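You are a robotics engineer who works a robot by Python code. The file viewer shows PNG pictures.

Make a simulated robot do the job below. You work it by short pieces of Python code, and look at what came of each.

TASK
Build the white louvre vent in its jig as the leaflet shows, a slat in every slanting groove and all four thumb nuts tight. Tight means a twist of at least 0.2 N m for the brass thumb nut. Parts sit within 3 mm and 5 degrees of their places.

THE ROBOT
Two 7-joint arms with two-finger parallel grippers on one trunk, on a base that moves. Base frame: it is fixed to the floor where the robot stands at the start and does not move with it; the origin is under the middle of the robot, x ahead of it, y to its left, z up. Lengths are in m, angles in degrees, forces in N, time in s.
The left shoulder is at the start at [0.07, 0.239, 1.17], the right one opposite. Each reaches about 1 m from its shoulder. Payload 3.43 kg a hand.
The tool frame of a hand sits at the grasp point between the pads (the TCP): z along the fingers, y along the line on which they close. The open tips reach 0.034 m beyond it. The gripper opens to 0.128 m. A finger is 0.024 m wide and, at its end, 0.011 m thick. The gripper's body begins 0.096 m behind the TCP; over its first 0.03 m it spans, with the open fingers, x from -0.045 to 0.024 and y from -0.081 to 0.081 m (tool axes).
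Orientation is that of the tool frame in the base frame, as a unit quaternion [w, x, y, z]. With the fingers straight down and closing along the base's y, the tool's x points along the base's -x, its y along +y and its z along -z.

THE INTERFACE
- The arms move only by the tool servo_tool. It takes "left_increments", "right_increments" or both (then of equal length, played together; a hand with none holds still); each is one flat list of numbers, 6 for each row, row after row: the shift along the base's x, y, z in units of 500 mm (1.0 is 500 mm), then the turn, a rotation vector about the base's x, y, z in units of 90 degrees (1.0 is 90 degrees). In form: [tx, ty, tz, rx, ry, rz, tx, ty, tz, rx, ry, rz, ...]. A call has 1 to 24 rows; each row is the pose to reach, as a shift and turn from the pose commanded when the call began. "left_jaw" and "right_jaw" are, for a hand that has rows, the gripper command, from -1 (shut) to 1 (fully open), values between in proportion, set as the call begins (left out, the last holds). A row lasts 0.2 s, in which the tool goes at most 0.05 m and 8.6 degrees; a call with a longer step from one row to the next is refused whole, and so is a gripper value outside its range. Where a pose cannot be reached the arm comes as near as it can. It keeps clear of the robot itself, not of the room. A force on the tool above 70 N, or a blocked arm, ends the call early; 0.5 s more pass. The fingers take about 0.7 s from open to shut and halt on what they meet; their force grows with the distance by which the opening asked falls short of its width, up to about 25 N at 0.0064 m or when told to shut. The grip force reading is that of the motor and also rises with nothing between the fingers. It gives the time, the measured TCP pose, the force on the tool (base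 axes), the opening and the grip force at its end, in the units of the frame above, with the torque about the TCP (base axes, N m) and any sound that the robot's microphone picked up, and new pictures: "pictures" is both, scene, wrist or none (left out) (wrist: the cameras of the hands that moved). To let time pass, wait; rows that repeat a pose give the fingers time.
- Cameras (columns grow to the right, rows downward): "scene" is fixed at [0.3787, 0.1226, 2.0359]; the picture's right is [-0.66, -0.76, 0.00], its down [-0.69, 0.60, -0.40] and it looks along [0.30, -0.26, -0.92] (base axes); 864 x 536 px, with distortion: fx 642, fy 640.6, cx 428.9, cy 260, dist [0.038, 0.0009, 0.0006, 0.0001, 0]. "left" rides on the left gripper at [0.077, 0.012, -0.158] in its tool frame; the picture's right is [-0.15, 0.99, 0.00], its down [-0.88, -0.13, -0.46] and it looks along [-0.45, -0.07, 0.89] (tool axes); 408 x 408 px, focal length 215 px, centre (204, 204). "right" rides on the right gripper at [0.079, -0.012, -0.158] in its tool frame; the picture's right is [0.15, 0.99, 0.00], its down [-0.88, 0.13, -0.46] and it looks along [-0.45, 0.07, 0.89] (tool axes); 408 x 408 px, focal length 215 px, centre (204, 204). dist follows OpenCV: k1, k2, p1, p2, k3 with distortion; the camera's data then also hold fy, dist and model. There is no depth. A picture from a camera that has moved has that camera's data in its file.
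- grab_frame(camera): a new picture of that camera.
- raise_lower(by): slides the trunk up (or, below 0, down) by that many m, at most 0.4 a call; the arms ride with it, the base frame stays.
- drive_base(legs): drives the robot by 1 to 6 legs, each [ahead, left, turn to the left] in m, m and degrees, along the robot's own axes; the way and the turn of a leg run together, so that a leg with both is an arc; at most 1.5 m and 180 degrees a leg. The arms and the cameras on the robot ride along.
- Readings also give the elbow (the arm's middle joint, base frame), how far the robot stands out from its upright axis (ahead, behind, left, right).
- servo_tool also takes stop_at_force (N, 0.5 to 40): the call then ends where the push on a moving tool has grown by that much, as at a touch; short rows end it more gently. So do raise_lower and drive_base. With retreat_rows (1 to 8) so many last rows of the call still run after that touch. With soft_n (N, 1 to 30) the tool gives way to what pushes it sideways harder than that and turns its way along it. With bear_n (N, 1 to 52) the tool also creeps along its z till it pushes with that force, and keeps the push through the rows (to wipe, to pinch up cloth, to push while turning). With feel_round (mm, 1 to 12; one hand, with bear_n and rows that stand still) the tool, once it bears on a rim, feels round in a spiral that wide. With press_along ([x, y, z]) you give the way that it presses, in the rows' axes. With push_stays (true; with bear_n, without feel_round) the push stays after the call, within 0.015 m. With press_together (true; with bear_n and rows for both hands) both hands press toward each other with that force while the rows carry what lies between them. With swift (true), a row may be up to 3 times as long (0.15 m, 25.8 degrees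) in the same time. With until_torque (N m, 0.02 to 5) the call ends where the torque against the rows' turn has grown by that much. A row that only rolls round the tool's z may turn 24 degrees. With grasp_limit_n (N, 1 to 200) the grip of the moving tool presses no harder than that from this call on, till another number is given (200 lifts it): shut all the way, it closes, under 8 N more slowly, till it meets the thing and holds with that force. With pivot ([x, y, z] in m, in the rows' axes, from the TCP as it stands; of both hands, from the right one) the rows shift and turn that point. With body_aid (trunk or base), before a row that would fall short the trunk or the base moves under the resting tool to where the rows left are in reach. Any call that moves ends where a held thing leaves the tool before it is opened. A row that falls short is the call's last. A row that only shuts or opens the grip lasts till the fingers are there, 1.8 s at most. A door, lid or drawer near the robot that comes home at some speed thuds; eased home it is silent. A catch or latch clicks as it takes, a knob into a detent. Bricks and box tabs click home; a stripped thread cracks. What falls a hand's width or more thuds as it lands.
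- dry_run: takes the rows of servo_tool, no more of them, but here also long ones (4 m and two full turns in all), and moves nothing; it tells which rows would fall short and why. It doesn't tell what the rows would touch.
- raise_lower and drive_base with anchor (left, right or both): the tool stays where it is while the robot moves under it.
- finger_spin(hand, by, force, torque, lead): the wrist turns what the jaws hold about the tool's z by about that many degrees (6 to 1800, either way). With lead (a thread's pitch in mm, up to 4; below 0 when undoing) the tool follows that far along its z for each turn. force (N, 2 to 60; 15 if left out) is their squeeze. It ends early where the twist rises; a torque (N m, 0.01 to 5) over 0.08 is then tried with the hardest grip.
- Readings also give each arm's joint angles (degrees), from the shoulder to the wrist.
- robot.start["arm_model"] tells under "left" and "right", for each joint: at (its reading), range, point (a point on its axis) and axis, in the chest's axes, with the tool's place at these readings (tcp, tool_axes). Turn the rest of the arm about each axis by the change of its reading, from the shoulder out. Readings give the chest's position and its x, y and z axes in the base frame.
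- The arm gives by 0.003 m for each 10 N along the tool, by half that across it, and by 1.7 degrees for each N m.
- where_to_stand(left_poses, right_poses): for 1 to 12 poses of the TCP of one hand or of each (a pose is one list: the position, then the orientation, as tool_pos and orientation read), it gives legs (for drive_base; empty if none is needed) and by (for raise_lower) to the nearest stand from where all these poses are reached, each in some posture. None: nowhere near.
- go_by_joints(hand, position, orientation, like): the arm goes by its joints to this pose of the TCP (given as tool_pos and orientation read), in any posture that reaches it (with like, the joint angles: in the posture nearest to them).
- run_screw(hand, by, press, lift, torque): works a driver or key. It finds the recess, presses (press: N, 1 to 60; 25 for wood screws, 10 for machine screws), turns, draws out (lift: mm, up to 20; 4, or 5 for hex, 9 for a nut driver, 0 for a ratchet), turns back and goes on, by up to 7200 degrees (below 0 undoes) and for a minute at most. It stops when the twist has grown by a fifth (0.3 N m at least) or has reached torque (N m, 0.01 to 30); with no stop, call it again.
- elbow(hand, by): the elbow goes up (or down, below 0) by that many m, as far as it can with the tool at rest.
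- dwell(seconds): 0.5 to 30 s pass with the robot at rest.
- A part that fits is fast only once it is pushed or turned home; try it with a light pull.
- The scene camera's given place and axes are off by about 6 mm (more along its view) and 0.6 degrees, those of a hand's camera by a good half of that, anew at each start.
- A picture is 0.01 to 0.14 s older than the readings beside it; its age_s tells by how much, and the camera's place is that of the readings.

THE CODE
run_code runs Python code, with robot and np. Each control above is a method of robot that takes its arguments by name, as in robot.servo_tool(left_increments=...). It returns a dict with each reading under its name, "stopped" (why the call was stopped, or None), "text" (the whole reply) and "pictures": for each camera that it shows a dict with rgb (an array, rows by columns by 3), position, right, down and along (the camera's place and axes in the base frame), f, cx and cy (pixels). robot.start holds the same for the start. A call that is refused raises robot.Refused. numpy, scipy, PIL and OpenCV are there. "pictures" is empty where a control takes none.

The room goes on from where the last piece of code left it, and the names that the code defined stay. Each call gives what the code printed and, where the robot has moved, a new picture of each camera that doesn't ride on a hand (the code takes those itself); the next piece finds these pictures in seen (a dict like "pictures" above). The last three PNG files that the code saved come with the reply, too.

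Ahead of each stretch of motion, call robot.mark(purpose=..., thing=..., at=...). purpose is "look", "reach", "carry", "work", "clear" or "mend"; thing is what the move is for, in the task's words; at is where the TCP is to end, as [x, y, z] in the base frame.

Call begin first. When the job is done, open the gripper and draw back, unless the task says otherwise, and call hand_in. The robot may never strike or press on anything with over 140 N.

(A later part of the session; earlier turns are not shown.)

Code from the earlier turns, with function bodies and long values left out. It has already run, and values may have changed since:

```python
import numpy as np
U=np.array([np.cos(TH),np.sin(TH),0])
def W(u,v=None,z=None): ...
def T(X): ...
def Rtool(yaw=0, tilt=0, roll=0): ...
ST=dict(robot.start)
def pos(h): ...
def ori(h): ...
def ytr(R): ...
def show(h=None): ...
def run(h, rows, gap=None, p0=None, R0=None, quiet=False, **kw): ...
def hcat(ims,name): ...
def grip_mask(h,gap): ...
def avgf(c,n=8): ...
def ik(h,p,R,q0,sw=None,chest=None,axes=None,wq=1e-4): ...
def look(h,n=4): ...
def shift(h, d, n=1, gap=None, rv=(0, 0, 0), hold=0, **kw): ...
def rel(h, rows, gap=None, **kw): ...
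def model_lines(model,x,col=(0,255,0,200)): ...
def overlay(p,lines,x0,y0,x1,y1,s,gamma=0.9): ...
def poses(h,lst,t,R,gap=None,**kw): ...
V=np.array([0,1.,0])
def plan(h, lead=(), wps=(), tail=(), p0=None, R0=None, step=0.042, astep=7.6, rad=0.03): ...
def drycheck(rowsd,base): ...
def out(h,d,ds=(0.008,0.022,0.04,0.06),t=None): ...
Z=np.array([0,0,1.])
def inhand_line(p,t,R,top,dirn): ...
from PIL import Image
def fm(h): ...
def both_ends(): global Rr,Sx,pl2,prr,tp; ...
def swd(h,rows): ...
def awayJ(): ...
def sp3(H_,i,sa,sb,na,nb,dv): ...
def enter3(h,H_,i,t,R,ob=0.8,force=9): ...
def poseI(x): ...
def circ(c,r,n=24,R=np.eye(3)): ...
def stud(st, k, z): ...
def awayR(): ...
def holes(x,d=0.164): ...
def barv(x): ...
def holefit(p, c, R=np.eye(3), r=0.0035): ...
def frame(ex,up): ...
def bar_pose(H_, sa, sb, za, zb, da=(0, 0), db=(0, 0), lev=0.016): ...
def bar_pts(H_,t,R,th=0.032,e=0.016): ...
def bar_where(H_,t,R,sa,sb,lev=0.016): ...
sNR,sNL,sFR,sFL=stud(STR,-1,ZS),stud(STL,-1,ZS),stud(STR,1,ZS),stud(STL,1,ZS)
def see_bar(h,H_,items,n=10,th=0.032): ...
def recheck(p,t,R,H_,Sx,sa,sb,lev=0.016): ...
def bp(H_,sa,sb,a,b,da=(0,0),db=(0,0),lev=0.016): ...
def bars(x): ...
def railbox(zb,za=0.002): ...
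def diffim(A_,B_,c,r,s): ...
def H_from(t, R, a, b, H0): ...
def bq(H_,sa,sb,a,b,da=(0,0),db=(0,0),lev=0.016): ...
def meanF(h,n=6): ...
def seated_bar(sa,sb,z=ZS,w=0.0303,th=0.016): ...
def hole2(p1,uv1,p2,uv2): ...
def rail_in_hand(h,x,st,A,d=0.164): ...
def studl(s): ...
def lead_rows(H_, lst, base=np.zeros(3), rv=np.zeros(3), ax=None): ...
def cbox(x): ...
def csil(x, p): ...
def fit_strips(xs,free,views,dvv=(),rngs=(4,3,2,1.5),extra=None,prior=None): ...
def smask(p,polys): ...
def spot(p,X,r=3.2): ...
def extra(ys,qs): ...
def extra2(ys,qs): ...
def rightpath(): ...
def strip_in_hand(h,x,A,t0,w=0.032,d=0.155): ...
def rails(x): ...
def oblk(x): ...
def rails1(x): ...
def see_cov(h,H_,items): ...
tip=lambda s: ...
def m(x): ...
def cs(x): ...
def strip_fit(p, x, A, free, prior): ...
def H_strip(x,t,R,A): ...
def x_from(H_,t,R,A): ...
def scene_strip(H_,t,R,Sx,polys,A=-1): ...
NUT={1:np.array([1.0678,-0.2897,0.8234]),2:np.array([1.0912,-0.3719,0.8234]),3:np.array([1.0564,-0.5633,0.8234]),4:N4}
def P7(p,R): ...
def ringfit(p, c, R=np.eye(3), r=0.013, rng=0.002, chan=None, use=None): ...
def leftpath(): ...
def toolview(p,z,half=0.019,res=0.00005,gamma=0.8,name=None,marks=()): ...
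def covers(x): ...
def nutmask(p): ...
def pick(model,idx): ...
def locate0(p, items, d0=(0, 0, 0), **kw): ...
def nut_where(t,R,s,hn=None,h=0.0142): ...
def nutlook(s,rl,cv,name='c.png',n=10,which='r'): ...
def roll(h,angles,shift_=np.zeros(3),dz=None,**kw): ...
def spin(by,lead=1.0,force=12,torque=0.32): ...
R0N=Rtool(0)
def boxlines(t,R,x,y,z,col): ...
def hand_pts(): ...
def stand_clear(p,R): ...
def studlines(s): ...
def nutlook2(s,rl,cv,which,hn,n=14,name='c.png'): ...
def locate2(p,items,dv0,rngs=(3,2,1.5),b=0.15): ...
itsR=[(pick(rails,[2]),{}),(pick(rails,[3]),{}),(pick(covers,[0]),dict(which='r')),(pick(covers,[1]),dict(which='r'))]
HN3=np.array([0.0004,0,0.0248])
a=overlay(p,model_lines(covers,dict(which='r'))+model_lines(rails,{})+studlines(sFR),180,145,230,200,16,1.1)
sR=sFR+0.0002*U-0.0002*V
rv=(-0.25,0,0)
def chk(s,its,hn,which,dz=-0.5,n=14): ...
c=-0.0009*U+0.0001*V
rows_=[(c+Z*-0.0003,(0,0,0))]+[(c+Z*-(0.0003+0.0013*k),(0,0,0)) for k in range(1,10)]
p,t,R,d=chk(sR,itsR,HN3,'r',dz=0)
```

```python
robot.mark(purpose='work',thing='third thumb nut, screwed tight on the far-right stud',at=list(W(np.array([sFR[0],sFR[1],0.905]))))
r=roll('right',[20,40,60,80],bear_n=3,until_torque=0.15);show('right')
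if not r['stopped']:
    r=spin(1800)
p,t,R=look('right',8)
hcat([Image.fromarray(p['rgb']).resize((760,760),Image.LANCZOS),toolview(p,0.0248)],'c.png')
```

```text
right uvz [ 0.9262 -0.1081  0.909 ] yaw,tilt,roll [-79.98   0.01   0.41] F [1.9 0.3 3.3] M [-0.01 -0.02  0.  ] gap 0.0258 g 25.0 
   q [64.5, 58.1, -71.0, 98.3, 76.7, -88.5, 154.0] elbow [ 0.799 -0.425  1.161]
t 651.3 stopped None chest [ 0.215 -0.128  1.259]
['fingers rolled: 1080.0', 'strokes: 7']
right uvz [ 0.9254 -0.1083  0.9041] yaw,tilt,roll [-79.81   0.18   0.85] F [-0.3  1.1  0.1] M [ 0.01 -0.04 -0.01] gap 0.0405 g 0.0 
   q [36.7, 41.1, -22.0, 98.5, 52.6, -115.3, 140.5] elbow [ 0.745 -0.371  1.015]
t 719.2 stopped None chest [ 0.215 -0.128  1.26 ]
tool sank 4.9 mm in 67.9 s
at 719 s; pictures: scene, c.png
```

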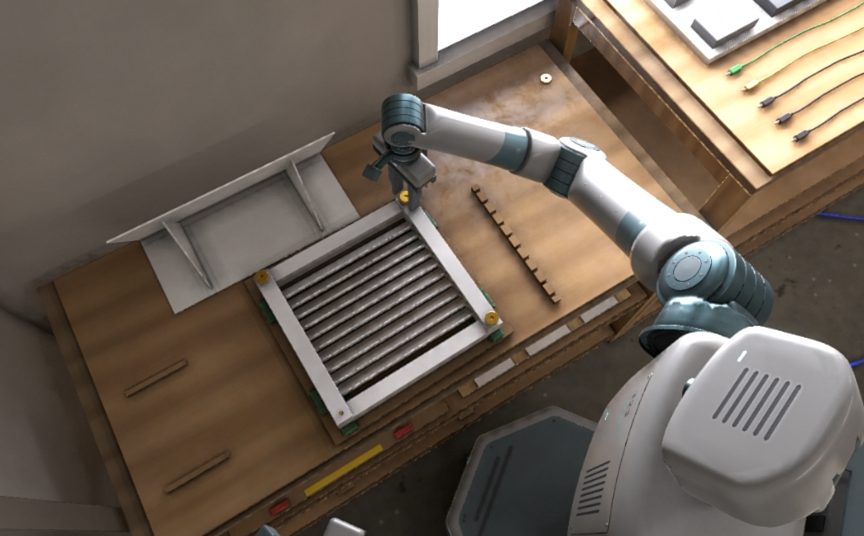

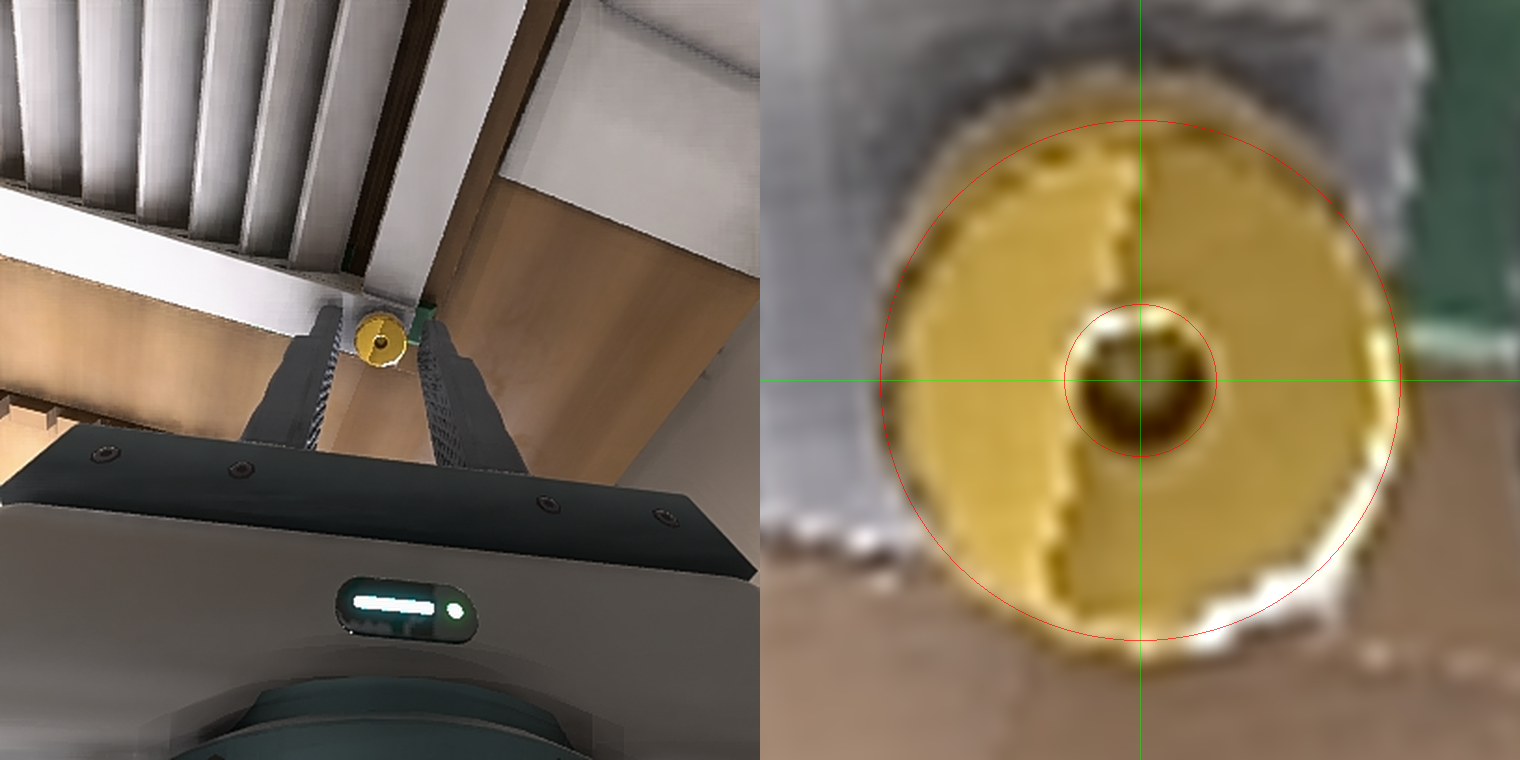

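```python
r=spin(720)
p,t,R=look('right',8)
hcat([Image.fromarray(p['rgb']).resize((760,760),Image.LANCZOS),toolview(p,0.0248)],'c.png')
```

```text
['fingers rolled: 334.0', 'strokes: 4', 'stopped: the twist at the wrist rose to the torque asked for']
right uvz [ 0.9254 -0.1081  0.9039] yaw,tilt,roll [-57.14   0.24   0.27] F [ 0.  -0.1 -0.2] M [-0.02  0.04  0.01] gap 0.0403 g 0.2 
   q [38.3, 43.2, -26.3, 98.4, 55.3, -112.9, 120.0] elbow [ 0.755 -0.384  1.026]
t 752.6 stopped the twist at the wrist rose to the torque asked for chest [ 0.215 -0.128  1.26 ]
tool sank 0.2 mm in 33.4 s
at 753 s; pictures: scene, c.png
```

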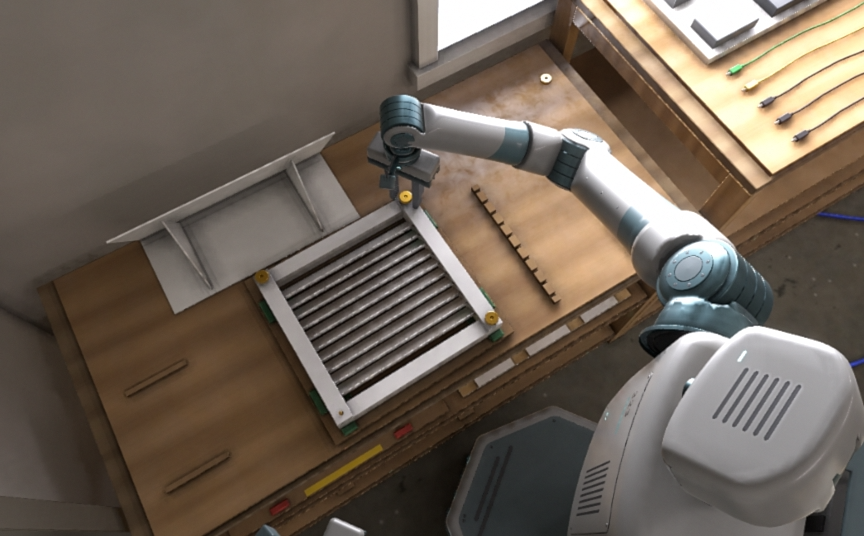

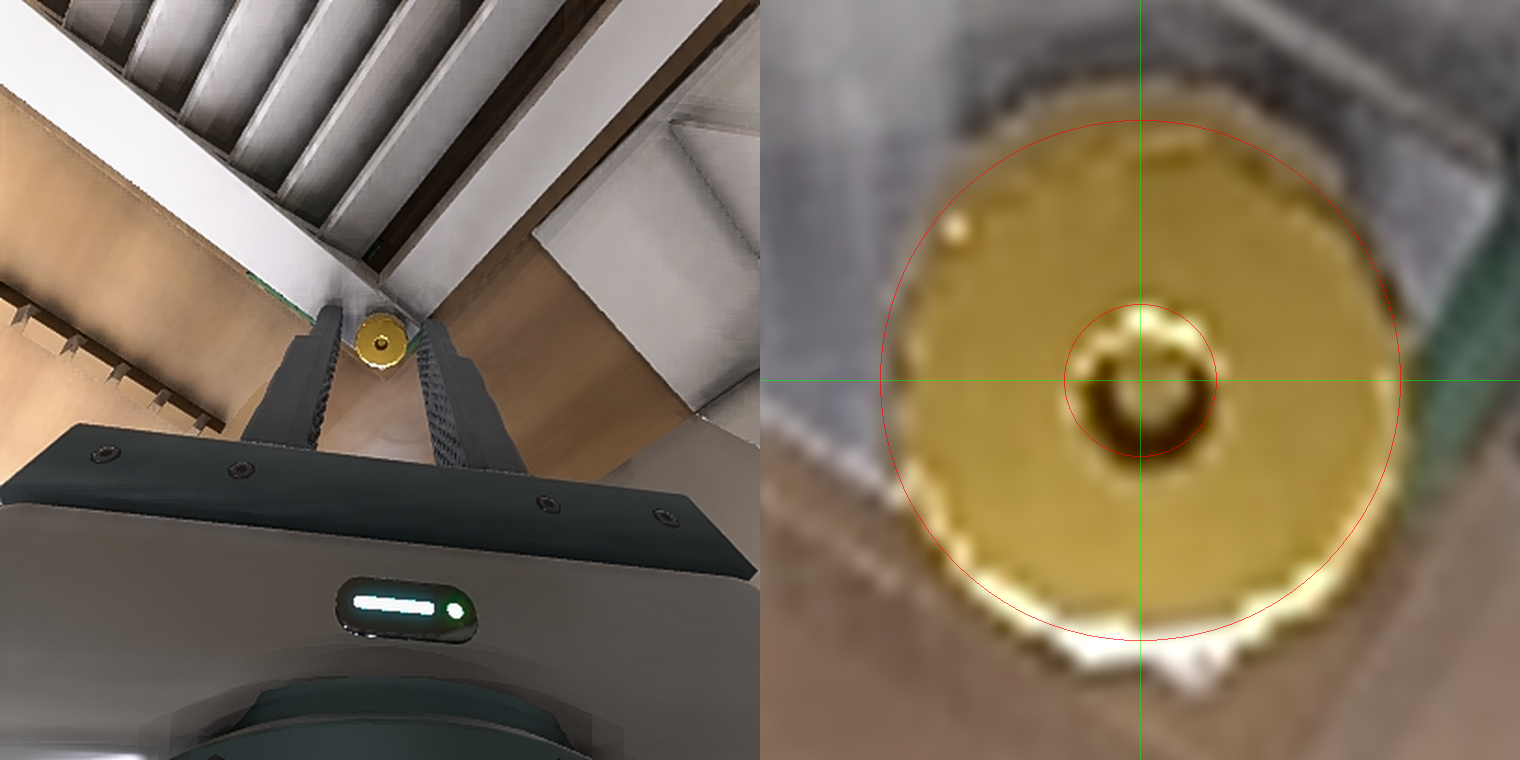

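```python
n3=NUT[3];hv=np.array([n3[0],n3[1],0.893])
lead=out('right',(0,0,1),(0.008,0.022,0.04))
wps=[((0.935,-0.15,0.965),Rtool(-48)),((1.02,-0.46,0.95),Rtool(-3)),(hv+[-0.004,0.012,0.03],R0N),(hv,R0N)]
rows=plan('right',lead,wps,(),rad=0.05);print(len(rows),min(stand_clear(*r_) for r_ in rows))
q=ST['right_joint angles']
for p_,R_ in rows:
    q,e,el=ik('right',p_,R_,q);print(T(p_).round(3),ytr(R_),q,e,el)
drycheck({'right':rows},{'right':(pos('right'),ori('right'))})
robot.mark(purpose='reach',thing='fourth thumb nut',at=list(W(np.array([n3[0],n3[1],0.848]))))
run('right',rows,None,quiet=True);show('right')
p,t,R=look('right',10);print(T(t).round(4),ytr(R))
hcat([Image.fromarray(p['rgb']).resize((760,760),Image.LANCZOS),toolview(p,T(t)[2]-0.8234)],'c.png')
```

```text
16 0.05267766749395246
[ 0.925 -0.108  0.912] [-57.14   0.24   0.27] [  39.    43.   -26.4   97.8   55.6 -113.5  119.9] 0.0 [ 0.757 -0.377  1.029]
[ 0.925 -0.108  0.926] [-57.14   0.24   0.27] [  40.7   44.   -27.6   98.4   57.5 -114.   121.2] 0.0 [ 0.763 -0.379  1.039]
[ 0.925 -0.108  0.944] [-57.14   0.24   0.27] [  43.5   45.7  -30.1   99.    60.6 -114.   123.1] 0.0 [ 0.771 -0.384  1.056]
[ 0.934 -0.144  0.958] [-49.87   0.07   0.09] [  43.    50.2  -28.9   99.7   63.8 -113.6  114. ] 0.0 [ 0.77  -0.414  1.072]
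[ 0.943 -0.178  0.962] [-44.08   0.01   0.02] [  41.5   54.4  -27.7   99.5   66.  -111.9  105.6] 0.0 [ 0.765 -0.443  1.085]
[ 0.954 -0.218  0.962] [-38.13  -0.    -0.  ] [  39.    59.   -26.4   98.5   68.1 -109.1   95.9] 0.0 [ 0.756 -0.474  1.099]
[ 0.965 -0.258  0.96 ] [-32.29  -0.    -0.  ] [  36.2   63.4  -25.1   96.7   70.  -105.8   85.8] 0.0 [ 0.746 -0.503  1.115]
[ 0.975 -0.294  0.958] [-27.03  -0.    -0.  ] [  33.6   67.2  -24.    94.5   71.8 -102.8   76.5] 0.0 [ 0.736 -0.526  1.13 ]
[ 0.986 -0.335  0.956] [-21.19  -0.    -0.  ] [ 30.6  71.  -22.9  91.5  73.9 -99.3  65.8] 0.0 [ 0.726 -0.547  1.147]
[ 0.997 -0.375  0.954] [-15.34  -0.    -0.  ] [ 27.7  74.4 -22.1  87.6  76.  -95.9  54.7] 0.0 [ 0.717 -0.563  1.163]
[ 1.008 -0.415  0.952] [-9.52 -0.   -0.  ] [ 25.3  77.1 -21.6  83.   78.  -92.9  43.2] 0.0 [ 0.71  -0.575  1.178]
[ 1.018 -0.451  0.948] [-5.23 -0.   -0.  ] [ 23.8  78.6 -21.4  78.   79.3 -90.8  33.4] 0.0 [ 0.706 -0.581  1.186]
[ 1.031 -0.49   0.941] [-2.22 -0.   -0.  ] [ 23.5  78.9 -21.4  71.2  79.6 -89.2  23.6] 0.0 [ 0.706 -0.582  1.187]
[ 1.043 -0.526  0.928] [-0.87 -0.   -0.  ] [ 25.2  77.5 -21.9  63.1  78.3 -88.4  14.9] 0.0 [ 0.709 -0.577  1.18 ]
[ 1.054 -0.555  0.911] [-0.04 -0.   -0.  ] [ 28.1  75.3 -22.9  54.8  76.  -87.6   7.4] 0.0 [ 0.716 -0.566  1.169]
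[ 1.056 -0.563  0.893] [ 0. -0. -0.] [ 28.8  73.7 -23.4  51.1  74.9 -86.2   4.7] 0.0 [ 0.72  -0.559  1.16 ]
right uvz [ 1.0583 -0.5613  0.8933] yaw,tilt,roll [-0.06 -0.14  0.33] F [-0.7  0.1 -0.5] M [0.01 0.01 0.01] gap 0.0403 g 0.0 
   q [35.8, 77.6, -38.7, 52.3, 83.7, -82.0, 6.2] elbow [ 0.719 -0.566  1.183]
t 757.2 stopped None chest [ 0.215 -0.13   1.258]
[ 1.0578 -0.5616  0.8931] [-0.25  0.1   0.33]
at 757 s; pictures: scene, c.png
```

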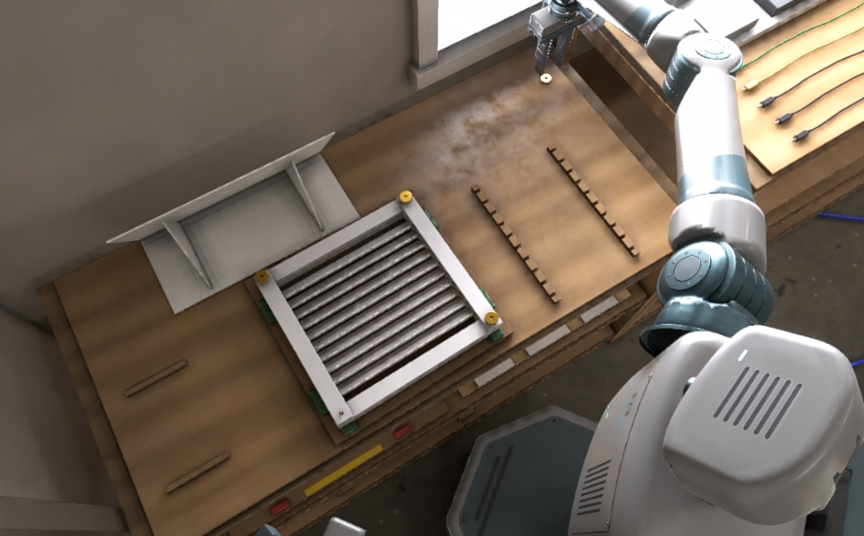

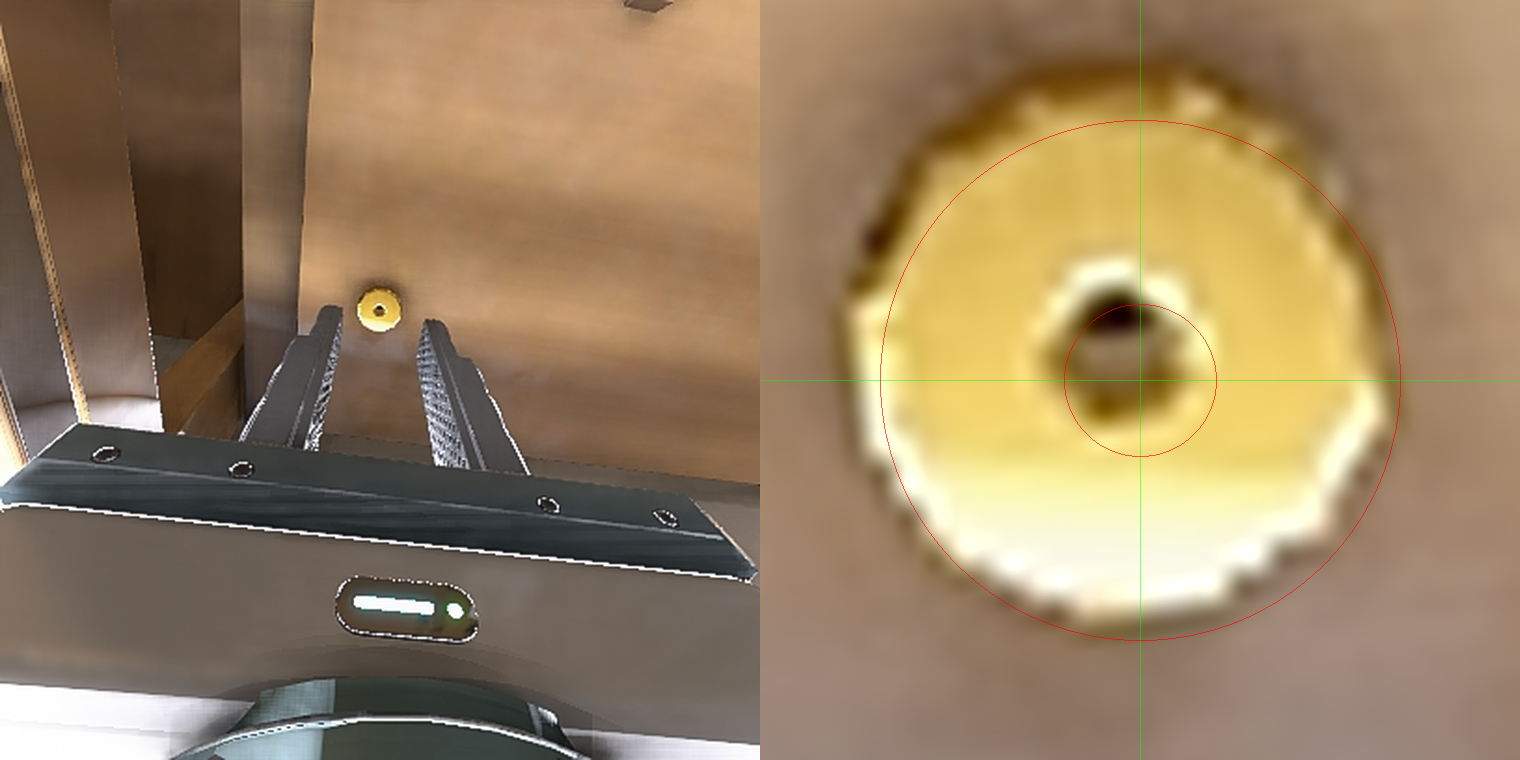

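```python
L=[(W(np.array([[u,-0.655,0.971] for u in np.linspace(0.93,1.17,20)])),(0,255,0,220))]
overlay(p,L,0,0,408,408,2.4,0.7).save('c.png')
S=avgf('scene',6)
L+=[(W(np.array([[u,-0.655,0.971] for u in np.linspace(0.6,0.93,20)])),(0,255,0,220))]
overlay(S,L,500,0,800,220,4.5,0.8).save('d.png')
```

```text
at 757 s; pictures: c.png, d.png
```

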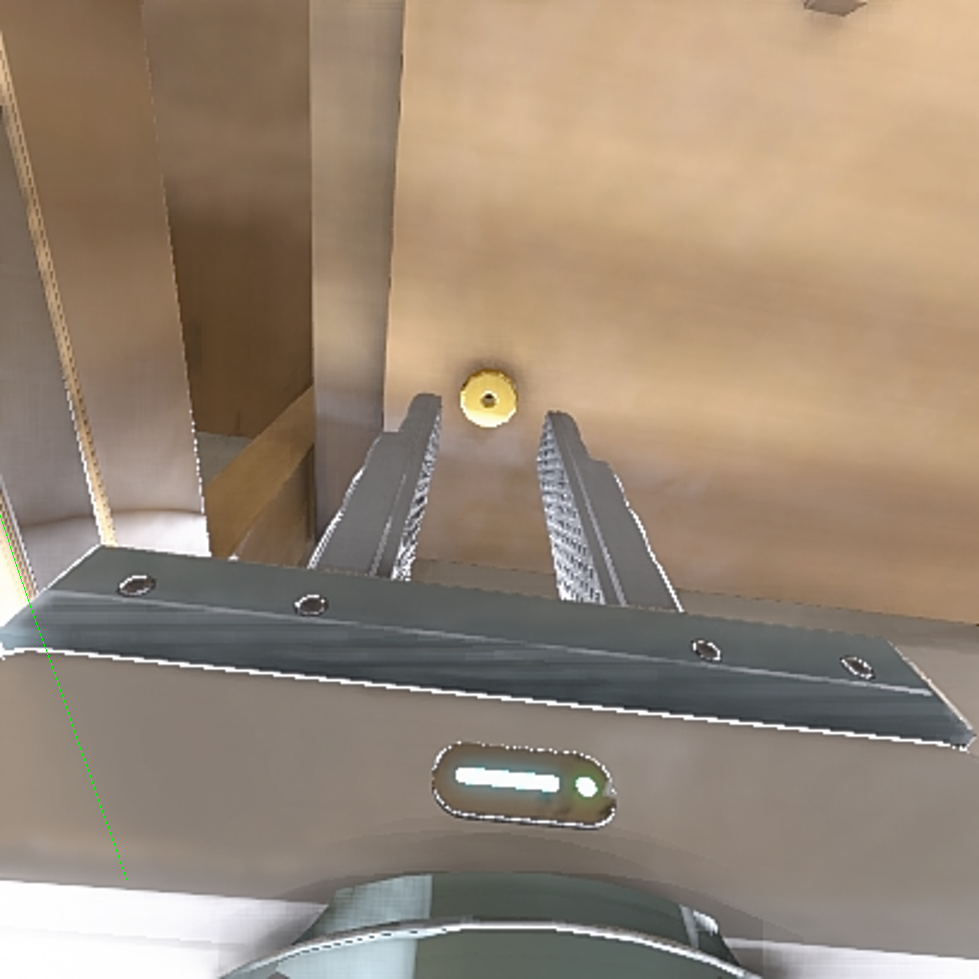

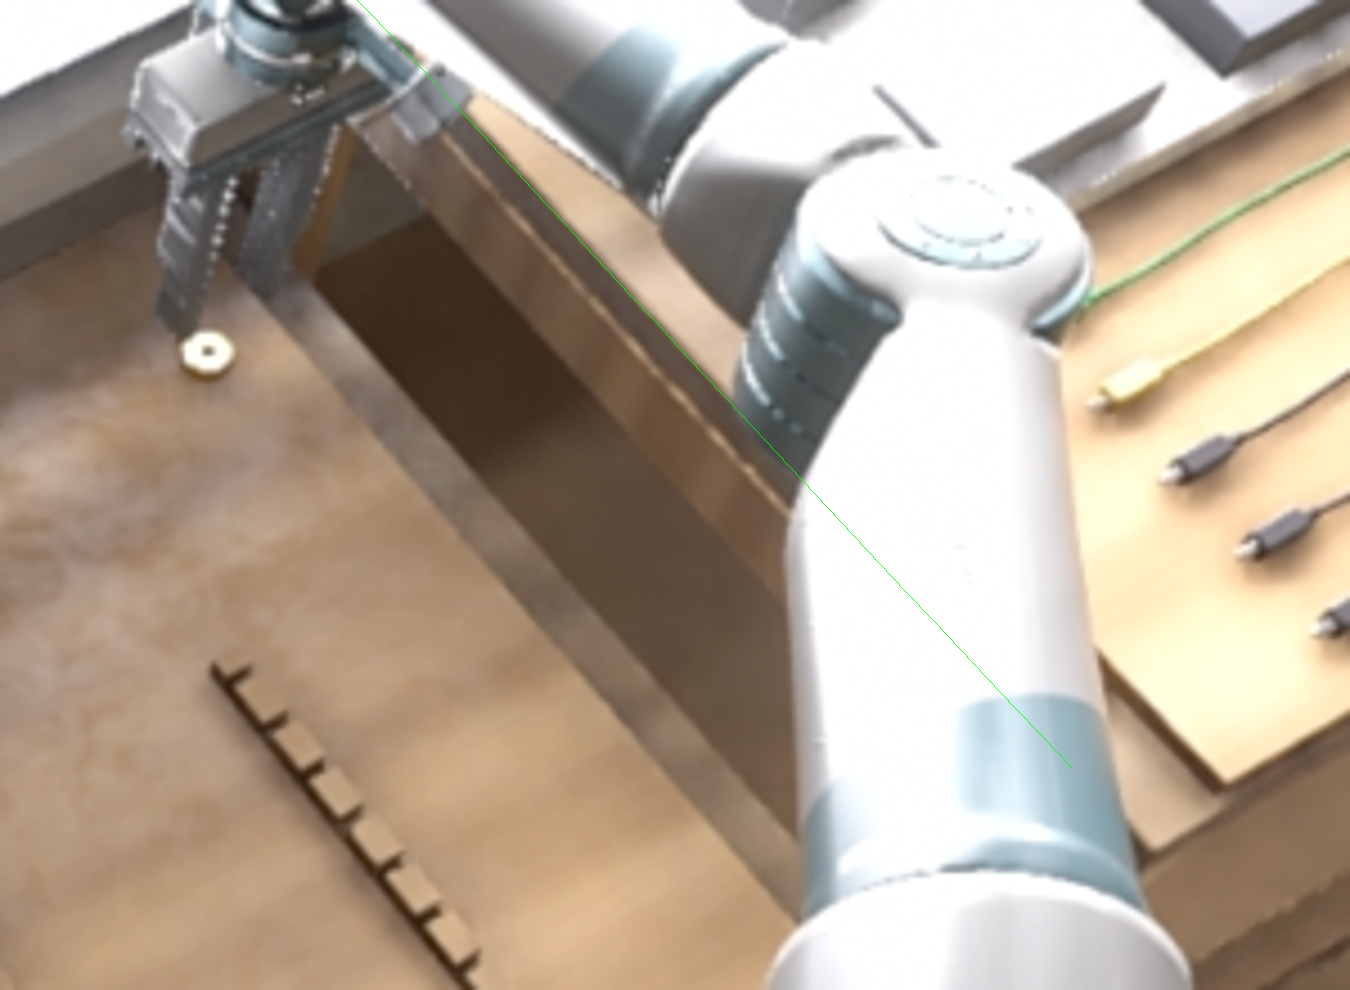

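```python
t_=T(t);dz=t_[2]-0.8234
pn=T(t+R@np.array([0.0011,-0.0010,dz]));pg=np.array([pn[0],pn[1],0.8476]);print(pg)
poses('right',[(pg+(t_-pg)*[g,g,f],R0N) for g,f in((0.3,0.65),(0,0.33),(0,0.1),(0,0))],t,R)
show('right')
p,t,R=look('right',6);print(T(t).round(4))
hcat([Image.fromarray(p['rgb']).resize((760,760),Image.LANCZOS),toolview(p,0.0248)],'c.png')
```

```text
[ 1.05682956 -0.56218631  0.8476    ]
right uvz [ 1.0558 -0.5652  0.8468] yaw,tilt,roll [-0.06 -0.45 -0.15] F [ 0.3  0.1 -0.8] M [ 0.02 -0.03  0.  ] gap 0.0403 g 0.1 
   q [33.5, 74.3, -39.0, 48.1, 83.0, -78.3, 4.2] elbow [ 0.721 -0.557  1.157]
t 758.7 stopped None chest [ 0.215 -0.13   1.258]
[ 1.0558 -0.5637  0.8473]
at 759 s; pictures: scene, c.png
```

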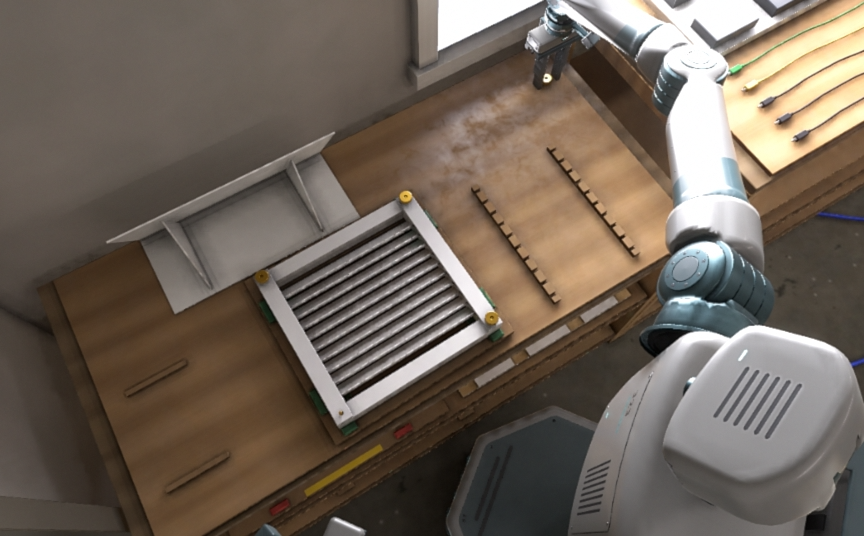

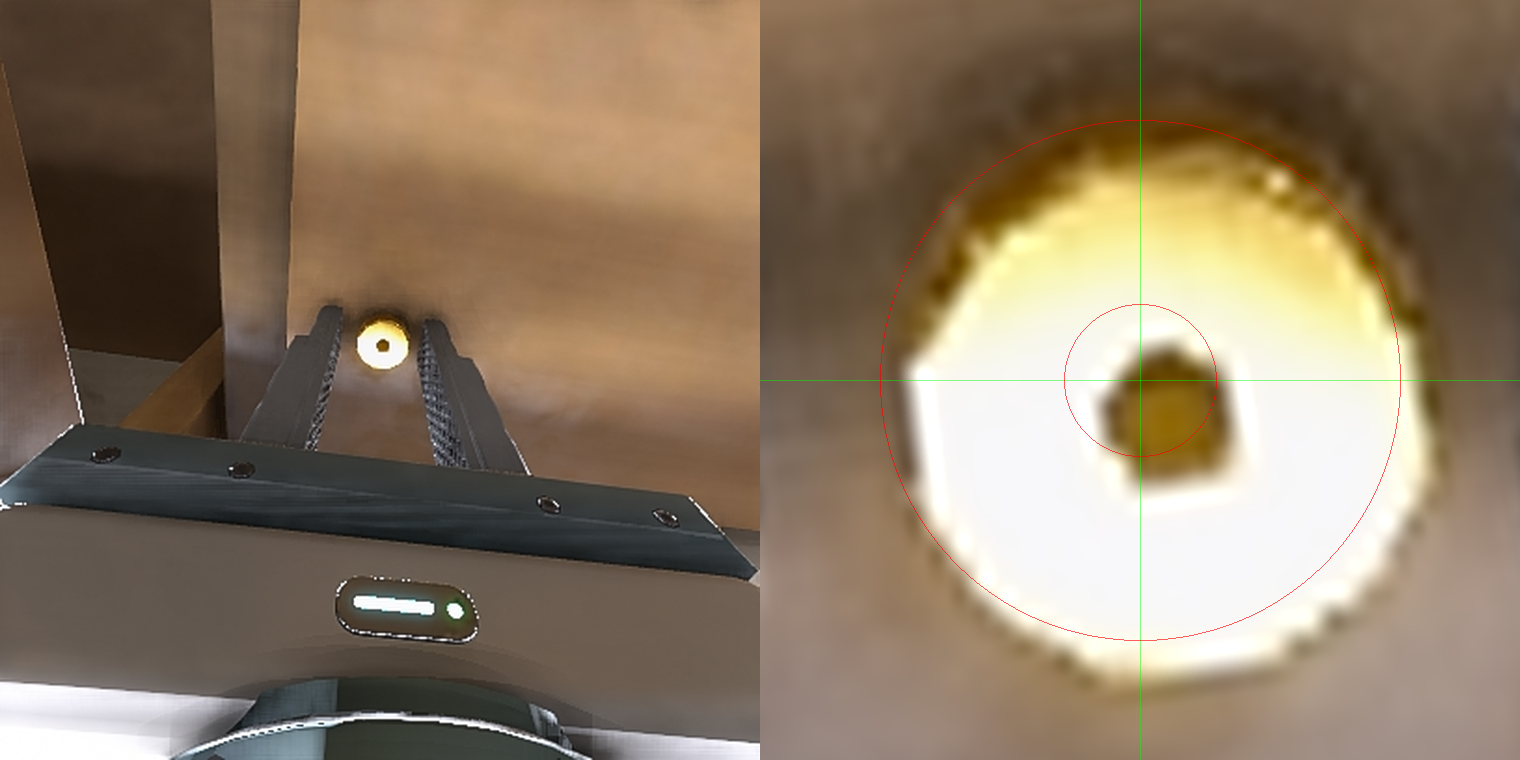

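```python
shift('right',(0.0016,0.0013,0.0002),gap=0.034)
p,t,R=look('right',6);a=toolview(p,0.0248)
def nut_centre(p):
    im=np.asarray(toolview(p,0.0248,gamma=1.0)).astype(float)
    return im
hcat([Image.fromarray(p['rgb']).resize((760,760),Image.LANCZOS),a],'c.png');show('right')
```

```text
right uvz [ 1.0573 -0.5617  0.8476] yaw,tilt,roll [-0.06 -0.08 -0.47] F [-0.5  0.4  0.1] M [0.01 0.03 0.01] gap 0.0341 g 0.1 
   q [33.7, 74.2, -39.0, 48.5, 82.5, -78.1, 4.7] elbow [ 0.724 -0.554  1.16 ]
t 759.6 stopped None chest [ 0.215 -0.13   1.258]
at 760 s; pictures: scene, c.png
```

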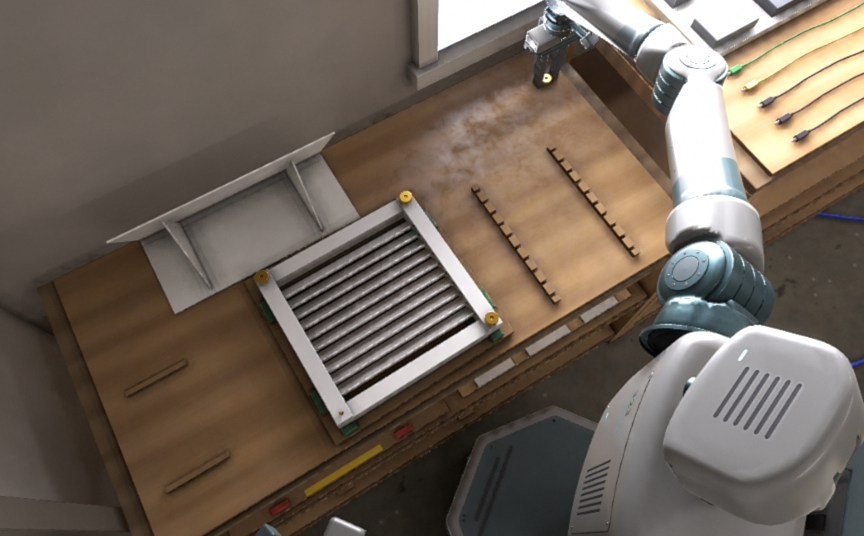

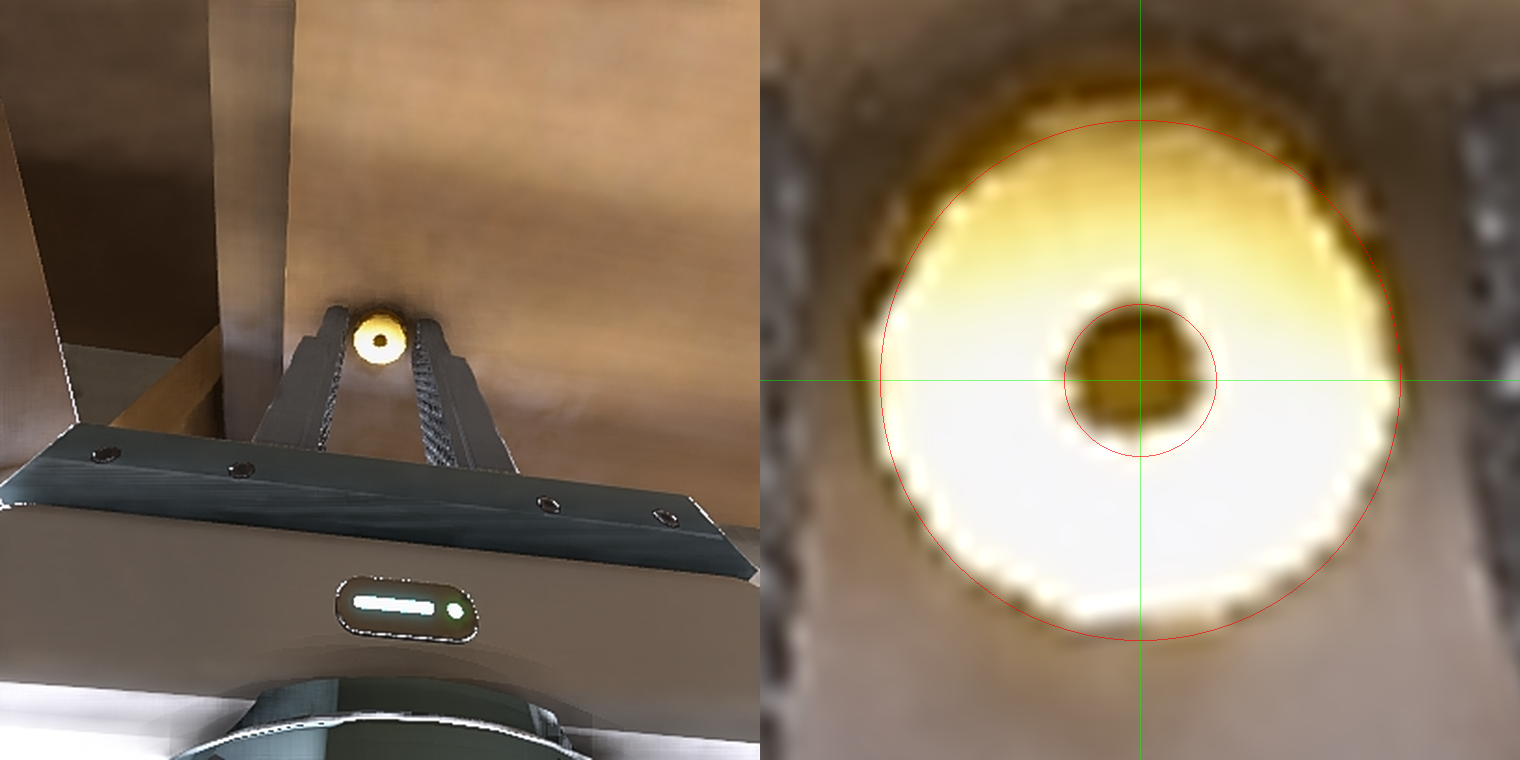

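```python
shift('right',(0,0,0),gap=0);show('right')
assert 0.024<ST['right_finger_gap']<0.028
RN=Rtool(178);HN4=np.array([0.0005,0,0.0248])
hv=np.array([sNL[0],sNL[1],0.9445])-np.r_[T(RN@np.array([HN4[0],0,0]))[:2],0]
lead=out('right',(0,0,1),(0.008,0.025))
wps=[((1.035,-0.525,0.93),Rtool(9)),((0.93,-0.35,0.962),Rtool(50)),((0.76,-0.05,0.965),Rtool(118)),(hv+[0.012,-0.02,0.013],Rtool(175)),(hv,RN)]
rows=plan('right',lead,wps,(),rad=0.05);print(len(rows),min(stand_clear(*r_) for r_ in rows))
q=ST['right_joint angles']
for p_,R_ in rows:
    q,e,el=ik('right',p_,R_,q);print(T(p_).round(3),ytr(R_),q,e,el)
drycheck({'right':rows},{'right':(pos('right'),ori('right'))})
pc=W(np.array([sNL[0],sNL[1],0.907]))
for sw in(None,1.0,1.1):
    qq=q
    for y in(178,88,-12):
        qq,e,el=ik('right',pc,Rtool(y),qq,sw=sw);print(sw,y,qq,e,el)
p,t,R=look('right',6);hcat([toolview(p,0.0248)],'c.png')
```

```text
right uvz [ 1.0575 -0.562   0.8474] yaw,tilt,roll [-0.17 -0.2  -0.36] F [-0.1  0.9  1.2] M [-0.02  0.03  0.03] gap 0.0255 g 25.2 
   q [33.9, 74.0, -39.0, 48.1, 82.4, -78.3, 4.4] elbow [ 0.724 -0.555  1.155]
t 760.6 stopped None chest [ 0.215 -0.13   1.258]
27 0.16027917252528412
[ 1.058 -0.562  0.855] [-0.17 -0.2  -0.36] [ 35.1  73.5 -39.2  47.6  81.6 -79.3   4.4] 0.0 [ 0.727 -0.552  1.16 ]
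[ 1.058 -0.562  0.872] [-0.17 -0.2  -0.36] [ 35.7  74.8 -39.   49.3  81.7 -80.8   5.2] 0.0 [ 0.726 -0.557  1.168]
[ 1.044 -0.54   0.905] [ 5.23 -0.08 -0.16] [ 33.5  79.6 -38.9  59.9  84.8 -81.7   7. ] 0.0 [ 0.713 -0.578  1.193]
[ 1.028 -0.514  0.927] [11.58 -0.02 -0.04] [ 32.   83.1 -39.1  69.   87.  -81.7   7.5] 0.0 [ 0.703 -0.591  1.213]
[ 1.01  -0.483  0.938] [18.76 -0.   -0.  ] [ 31.   85.4 -39.5  77.3  88.1 -81.2   7.1] 0.0 [ 0.697 -0.599  1.226]
[ 0.991 -0.451  0.944] [26.36 -0.   -0.  ] [ 30.6  86.6 -39.7  84.8  88.  -80.9   6.3] 0.0 [ 0.693 -0.603  1.234]
[ 0.973 -0.422  0.949] [33.19 -0.   -0.  ] [ 30.8  86.9 -39.6  90.8  87.3 -81.5   5.4] 0.0 [ 0.693 -0.604  1.236]
[ 0.954 -0.389  0.955] [40.79 -0.   -0.  ] [ 31.6  86.4 -39.2  96.8  86.2 -83.1   4.1] 0.0 [ 0.694 -0.602  1.234]
[ 0.934 -0.357  0.96 ] [48.39 -0.   -0.  ] [ 32.8  85.  -38.8 102.2  84.8 -85.3   2.8] 0.0 [ 0.699 -0.597  1.226]
[ 0.915 -0.324  0.962] [55.99 -0.   -0.  ] [ 34.4  82.7 -38.6 107.   83.2 -88.1   1.2] 0.0 [ 0.706 -0.589  1.213]
[ 0.896 -0.29   0.963] [63.58 -0.   -0.  ] [ 36.3  79.5 -38.9 111.1  81.5 -91.2  -0.4] 0.0 [ 0.715 -0.576  1.197]
[ 0.877 -0.257  0.963] [71.18 -0.   -0.  ] [ 38.5  75.8 -39.6 114.6  80.  -94.5  -2.2] 0.0 [ 0.727 -0.559  1.178]
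[ 0.858 -0.223  0.963] [78.78 -0.   -0.  ] [ 40.9  71.6 -40.8 117.6  78.7 -97.9  -4. ] 0.0 [ 0.739 -0.537  1.16 ]
[ 0.839 -0.19   0.964] [86.38 -0.   -0.  ] [  43.5   67.1  -42.4  120.1   77.5 -101.1   -6. ] 0.0 [ 0.752 -0.511  1.142]
[ 0.822 -0.159  0.964] [93.22 -0.   -0.  ] [  45.7   62.9  -44.1  121.7   76.7 -103.7   -8. ] 0.0 [ 0.763 -0.484  1.127]
[ 0.803 -0.126  0.964] [100.81  -0.    -0.  ] [  48.2   58.   -46.3  123.    75.8 -106.4  -10.3] 0.0 [ 0.775 -0.451  1.113]
[ 0.784 -0.092  0.965] [108.41  -0.    -0.  ] [  50.5   53.   -48.6  123.7   75.1 -108.6  -12.8] 0.0 [ 0.784 -0.416  1.101]
[ 0.765 -0.059  0.965] [116.01  -0.    -0.  ] [  52.6   48.   -51.1  123.7   74.4 -110.4  -15.7] 0.0 [ 0.791 -0.378  1.092]
[ 0.746 -0.026  0.964] [123.61  -0.    -0.  ] [  54.5   43.   -53.6  123.1   73.6 -111.6  -19. ] 0.0 [ 0.796 -0.34   1.085]
[0.728 0.006 0.963] [131.21  -0.    -0.  ] [  56.3   38.1  -56.2  121.9   72.8 -112.4  -22.9] 0.0 [ 0.797 -0.302  1.08 ]
[0.709 0.039 0.962] [138.8  -0.   -0. ] [  57.9   33.3  -58.7  120.1   72.  -112.8  -27.2] 0.0 [ 0.796 -0.265  1.077]
[0.69  0.071 0.961] [146.4  -0.   -0. ] [  59.5   28.6  -61.1  117.8   71.3 -112.8  -32. ] 0.0 [ 0.792 -0.228  1.077]
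[0.674 0.1   0.96 ] [153.24  -0.    -0.  ] [  60.8   24.4  -63.2  115.2   70.6 -112.4  -36.8] 0.0 [ 0.787 -0.196  1.078]
[0.655 0.133 0.959] [160.84  -0.    -0.  ] [  62.3   19.8  -65.4  111.9   69.9 -111.7  -42.5] 0.0 [ 0.778 -0.161  1.081]
[0.636 0.165 0.958] [168.35  -0.    -0.  ] [  63.7   15.3  -67.5  108.    69.3 -110.7  -48.7] 0.0 [ 0.768 -0.127  1.086]
[0.618 0.197 0.953] [175.42  -0.    -0.  ] [  64.8   10.8  -69.7  103.6   68.4 -109.2  -55. ] 0.0 [ 0.754 -0.096  1.09 ]
[0.608 0.213 0.944] [178.  -0.  -0.] [  64.8    8.7  -71.   101.    67.4 -108.   -57.7] 0.0 [ 0.746 -0.082  1.088]
None 178 [  62.3    9.2  -73.2   99.5   64.3 -104.9  -59.4] 0.0 [ 0.741 -0.09   1.07 ]
None 88 [  54.4    6.   -62.9   99.5   55.6 -114.    25.1] 0.0 [ 0.708 -0.087  1.023]
None -12 [  54.4    6.   -62.9   99.5   55.6 -114.   125. ] 0.0 [ 0.708 -0.087  1.023]
1.0 178 [  54.4    6.   -62.9   99.6   55.6 -114.   -64.9] 0.0 [ 0.708 -0.087  1.023]
1.0 88 [  54.4    6.   -62.9   99.5   55.6 -114.    25.1] 0.0 [ 0.708 -0.087  1.023]
1.0 -12 [  54.4    6.   -62.9   99.5   55.6 -114.   125. ] 0.0 [ 0.708 -0.087  1.023]
1.1 178 [ 66.9  10.3 -79.1  99.5  68.6 -99.5 -57. ] 0.0 [ 0.755 -0.089  1.099]
1.1 88 [ 66.8  10.3 -79.   99.5  68.5 -99.7  33. ] 0.0 [ 0.755 -0.089  1.098]
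1.1 -12 [ 66.8  10.3 -78.9  99.5  68.4 -99.7 132.9] 0.0 [ 0.755 -0.089  1.098]
at 761 s; pictures: scene, c.png
```

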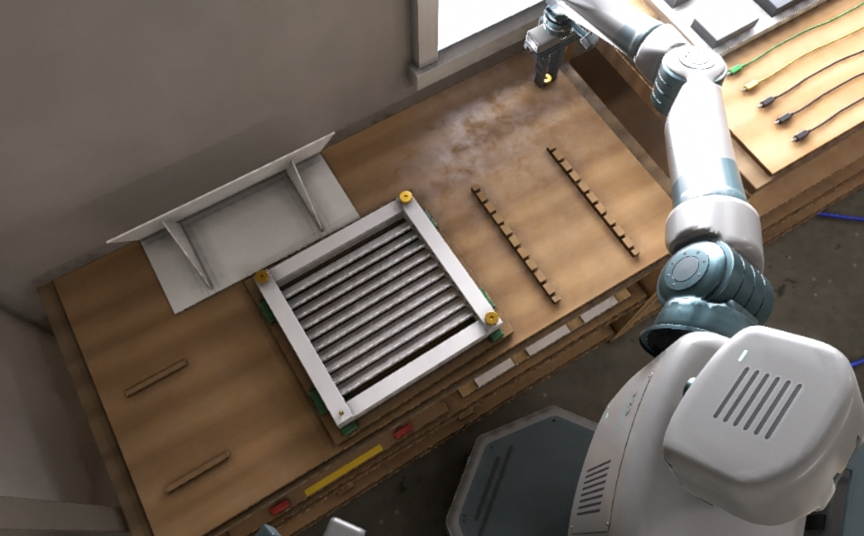

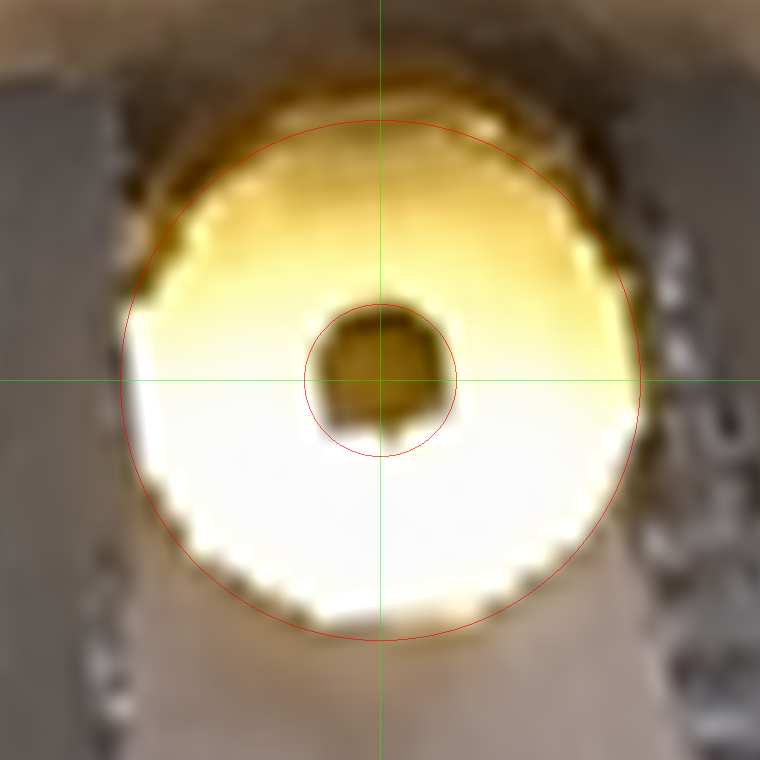

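```python
robot.mark(purpose='carry',thing='fourth thumb nut, onto the near-left stud',at=list(W(np.array([sNL[0],sNL[1],0.909]))))
run('right',rows,None,quiet=True);show('right')
p,t,R=look('right',16);p['mask']=grip_mask('right',ST['right_finger_gap'])|nutmask(p);print(T(t).round(4));PH4=p
itsN=[(pick(rails,[0]),{}),(pick(rails,[1]),{}),(pick(covers,[0]),dict(which='l')),(pick(covers,[1]),dict(which='l'))]
for dz in(-2,2,0):
    t,R=locate2(p,itsN,np.r_[0,0,dz*1e-3,0,0,0],rngs=(5,3,1.5));print(dz,T(t).round(4),ytr(R));d=nut_where(t,R,sNL,HN4)
ML=model_lines(covers,dict(which='l'))+model_lines(rails,{})+studlines(sNL)
hcat([overlay(p,ML,100,0,408,280,3.3,0.9),overlay(p,ML,180,145,230,200,16,1.1)],'c.png')
hcat([toolview(p,0.0248)],'d.png')
```

```text
right uvz [0.608  0.2142 0.9461] yaw,tilt,roll [178.22  -0.12   0.11] F [-0.3 -0.1  0.5] M [0.03 0.01 0.03] gap 0.0255 g 25.2 
   q [74.4, 11.2, -82.6, 102.1, 75.8, -97.0, -53.3] elbow [ 0.771 -0.084  1.149]
t 767.3 stopped None chest [ 0.214 -0.125  1.26 ]
[0.6101 0.2138 0.9451]
shift mm [-1.1  1.4 -2. ] per edge n, median px [(38, -0.19), (42, -0.18), (33, -0.2), (35, -0.14)]
-2 [0.6089 0.2152 0.9431] [178.26  -0.26   0.04]
nut foot off the stud: dU 0.4 dV 2.0, over the tip 27.7 mm
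shift mm [0.1 1.6 2. ] per edge n, median px [(39, -0.0), (43, 0.03), (34, 0.07), (36, 0.08)]
2 [0.6101 0.2154 0.9471] [178.26  -0.26   0.04]
nut foot off the stud: dU 1.6 dV 2.2, over the tip 31.7 mm
shift mm [-0.5  1.5  0. ] per edge n, median px [(38, -0.09), (43, -0.04), (34, -0.06), (35, -0.04)]
0 [0.6095 0.2153 0.9451] [178.26  -0.26   0.04]
nut foot off the stud: dU 1.0 dV 2.1, over the tip 29.7 mm
at 767 s; pictures: scene, c.png, d.png
```

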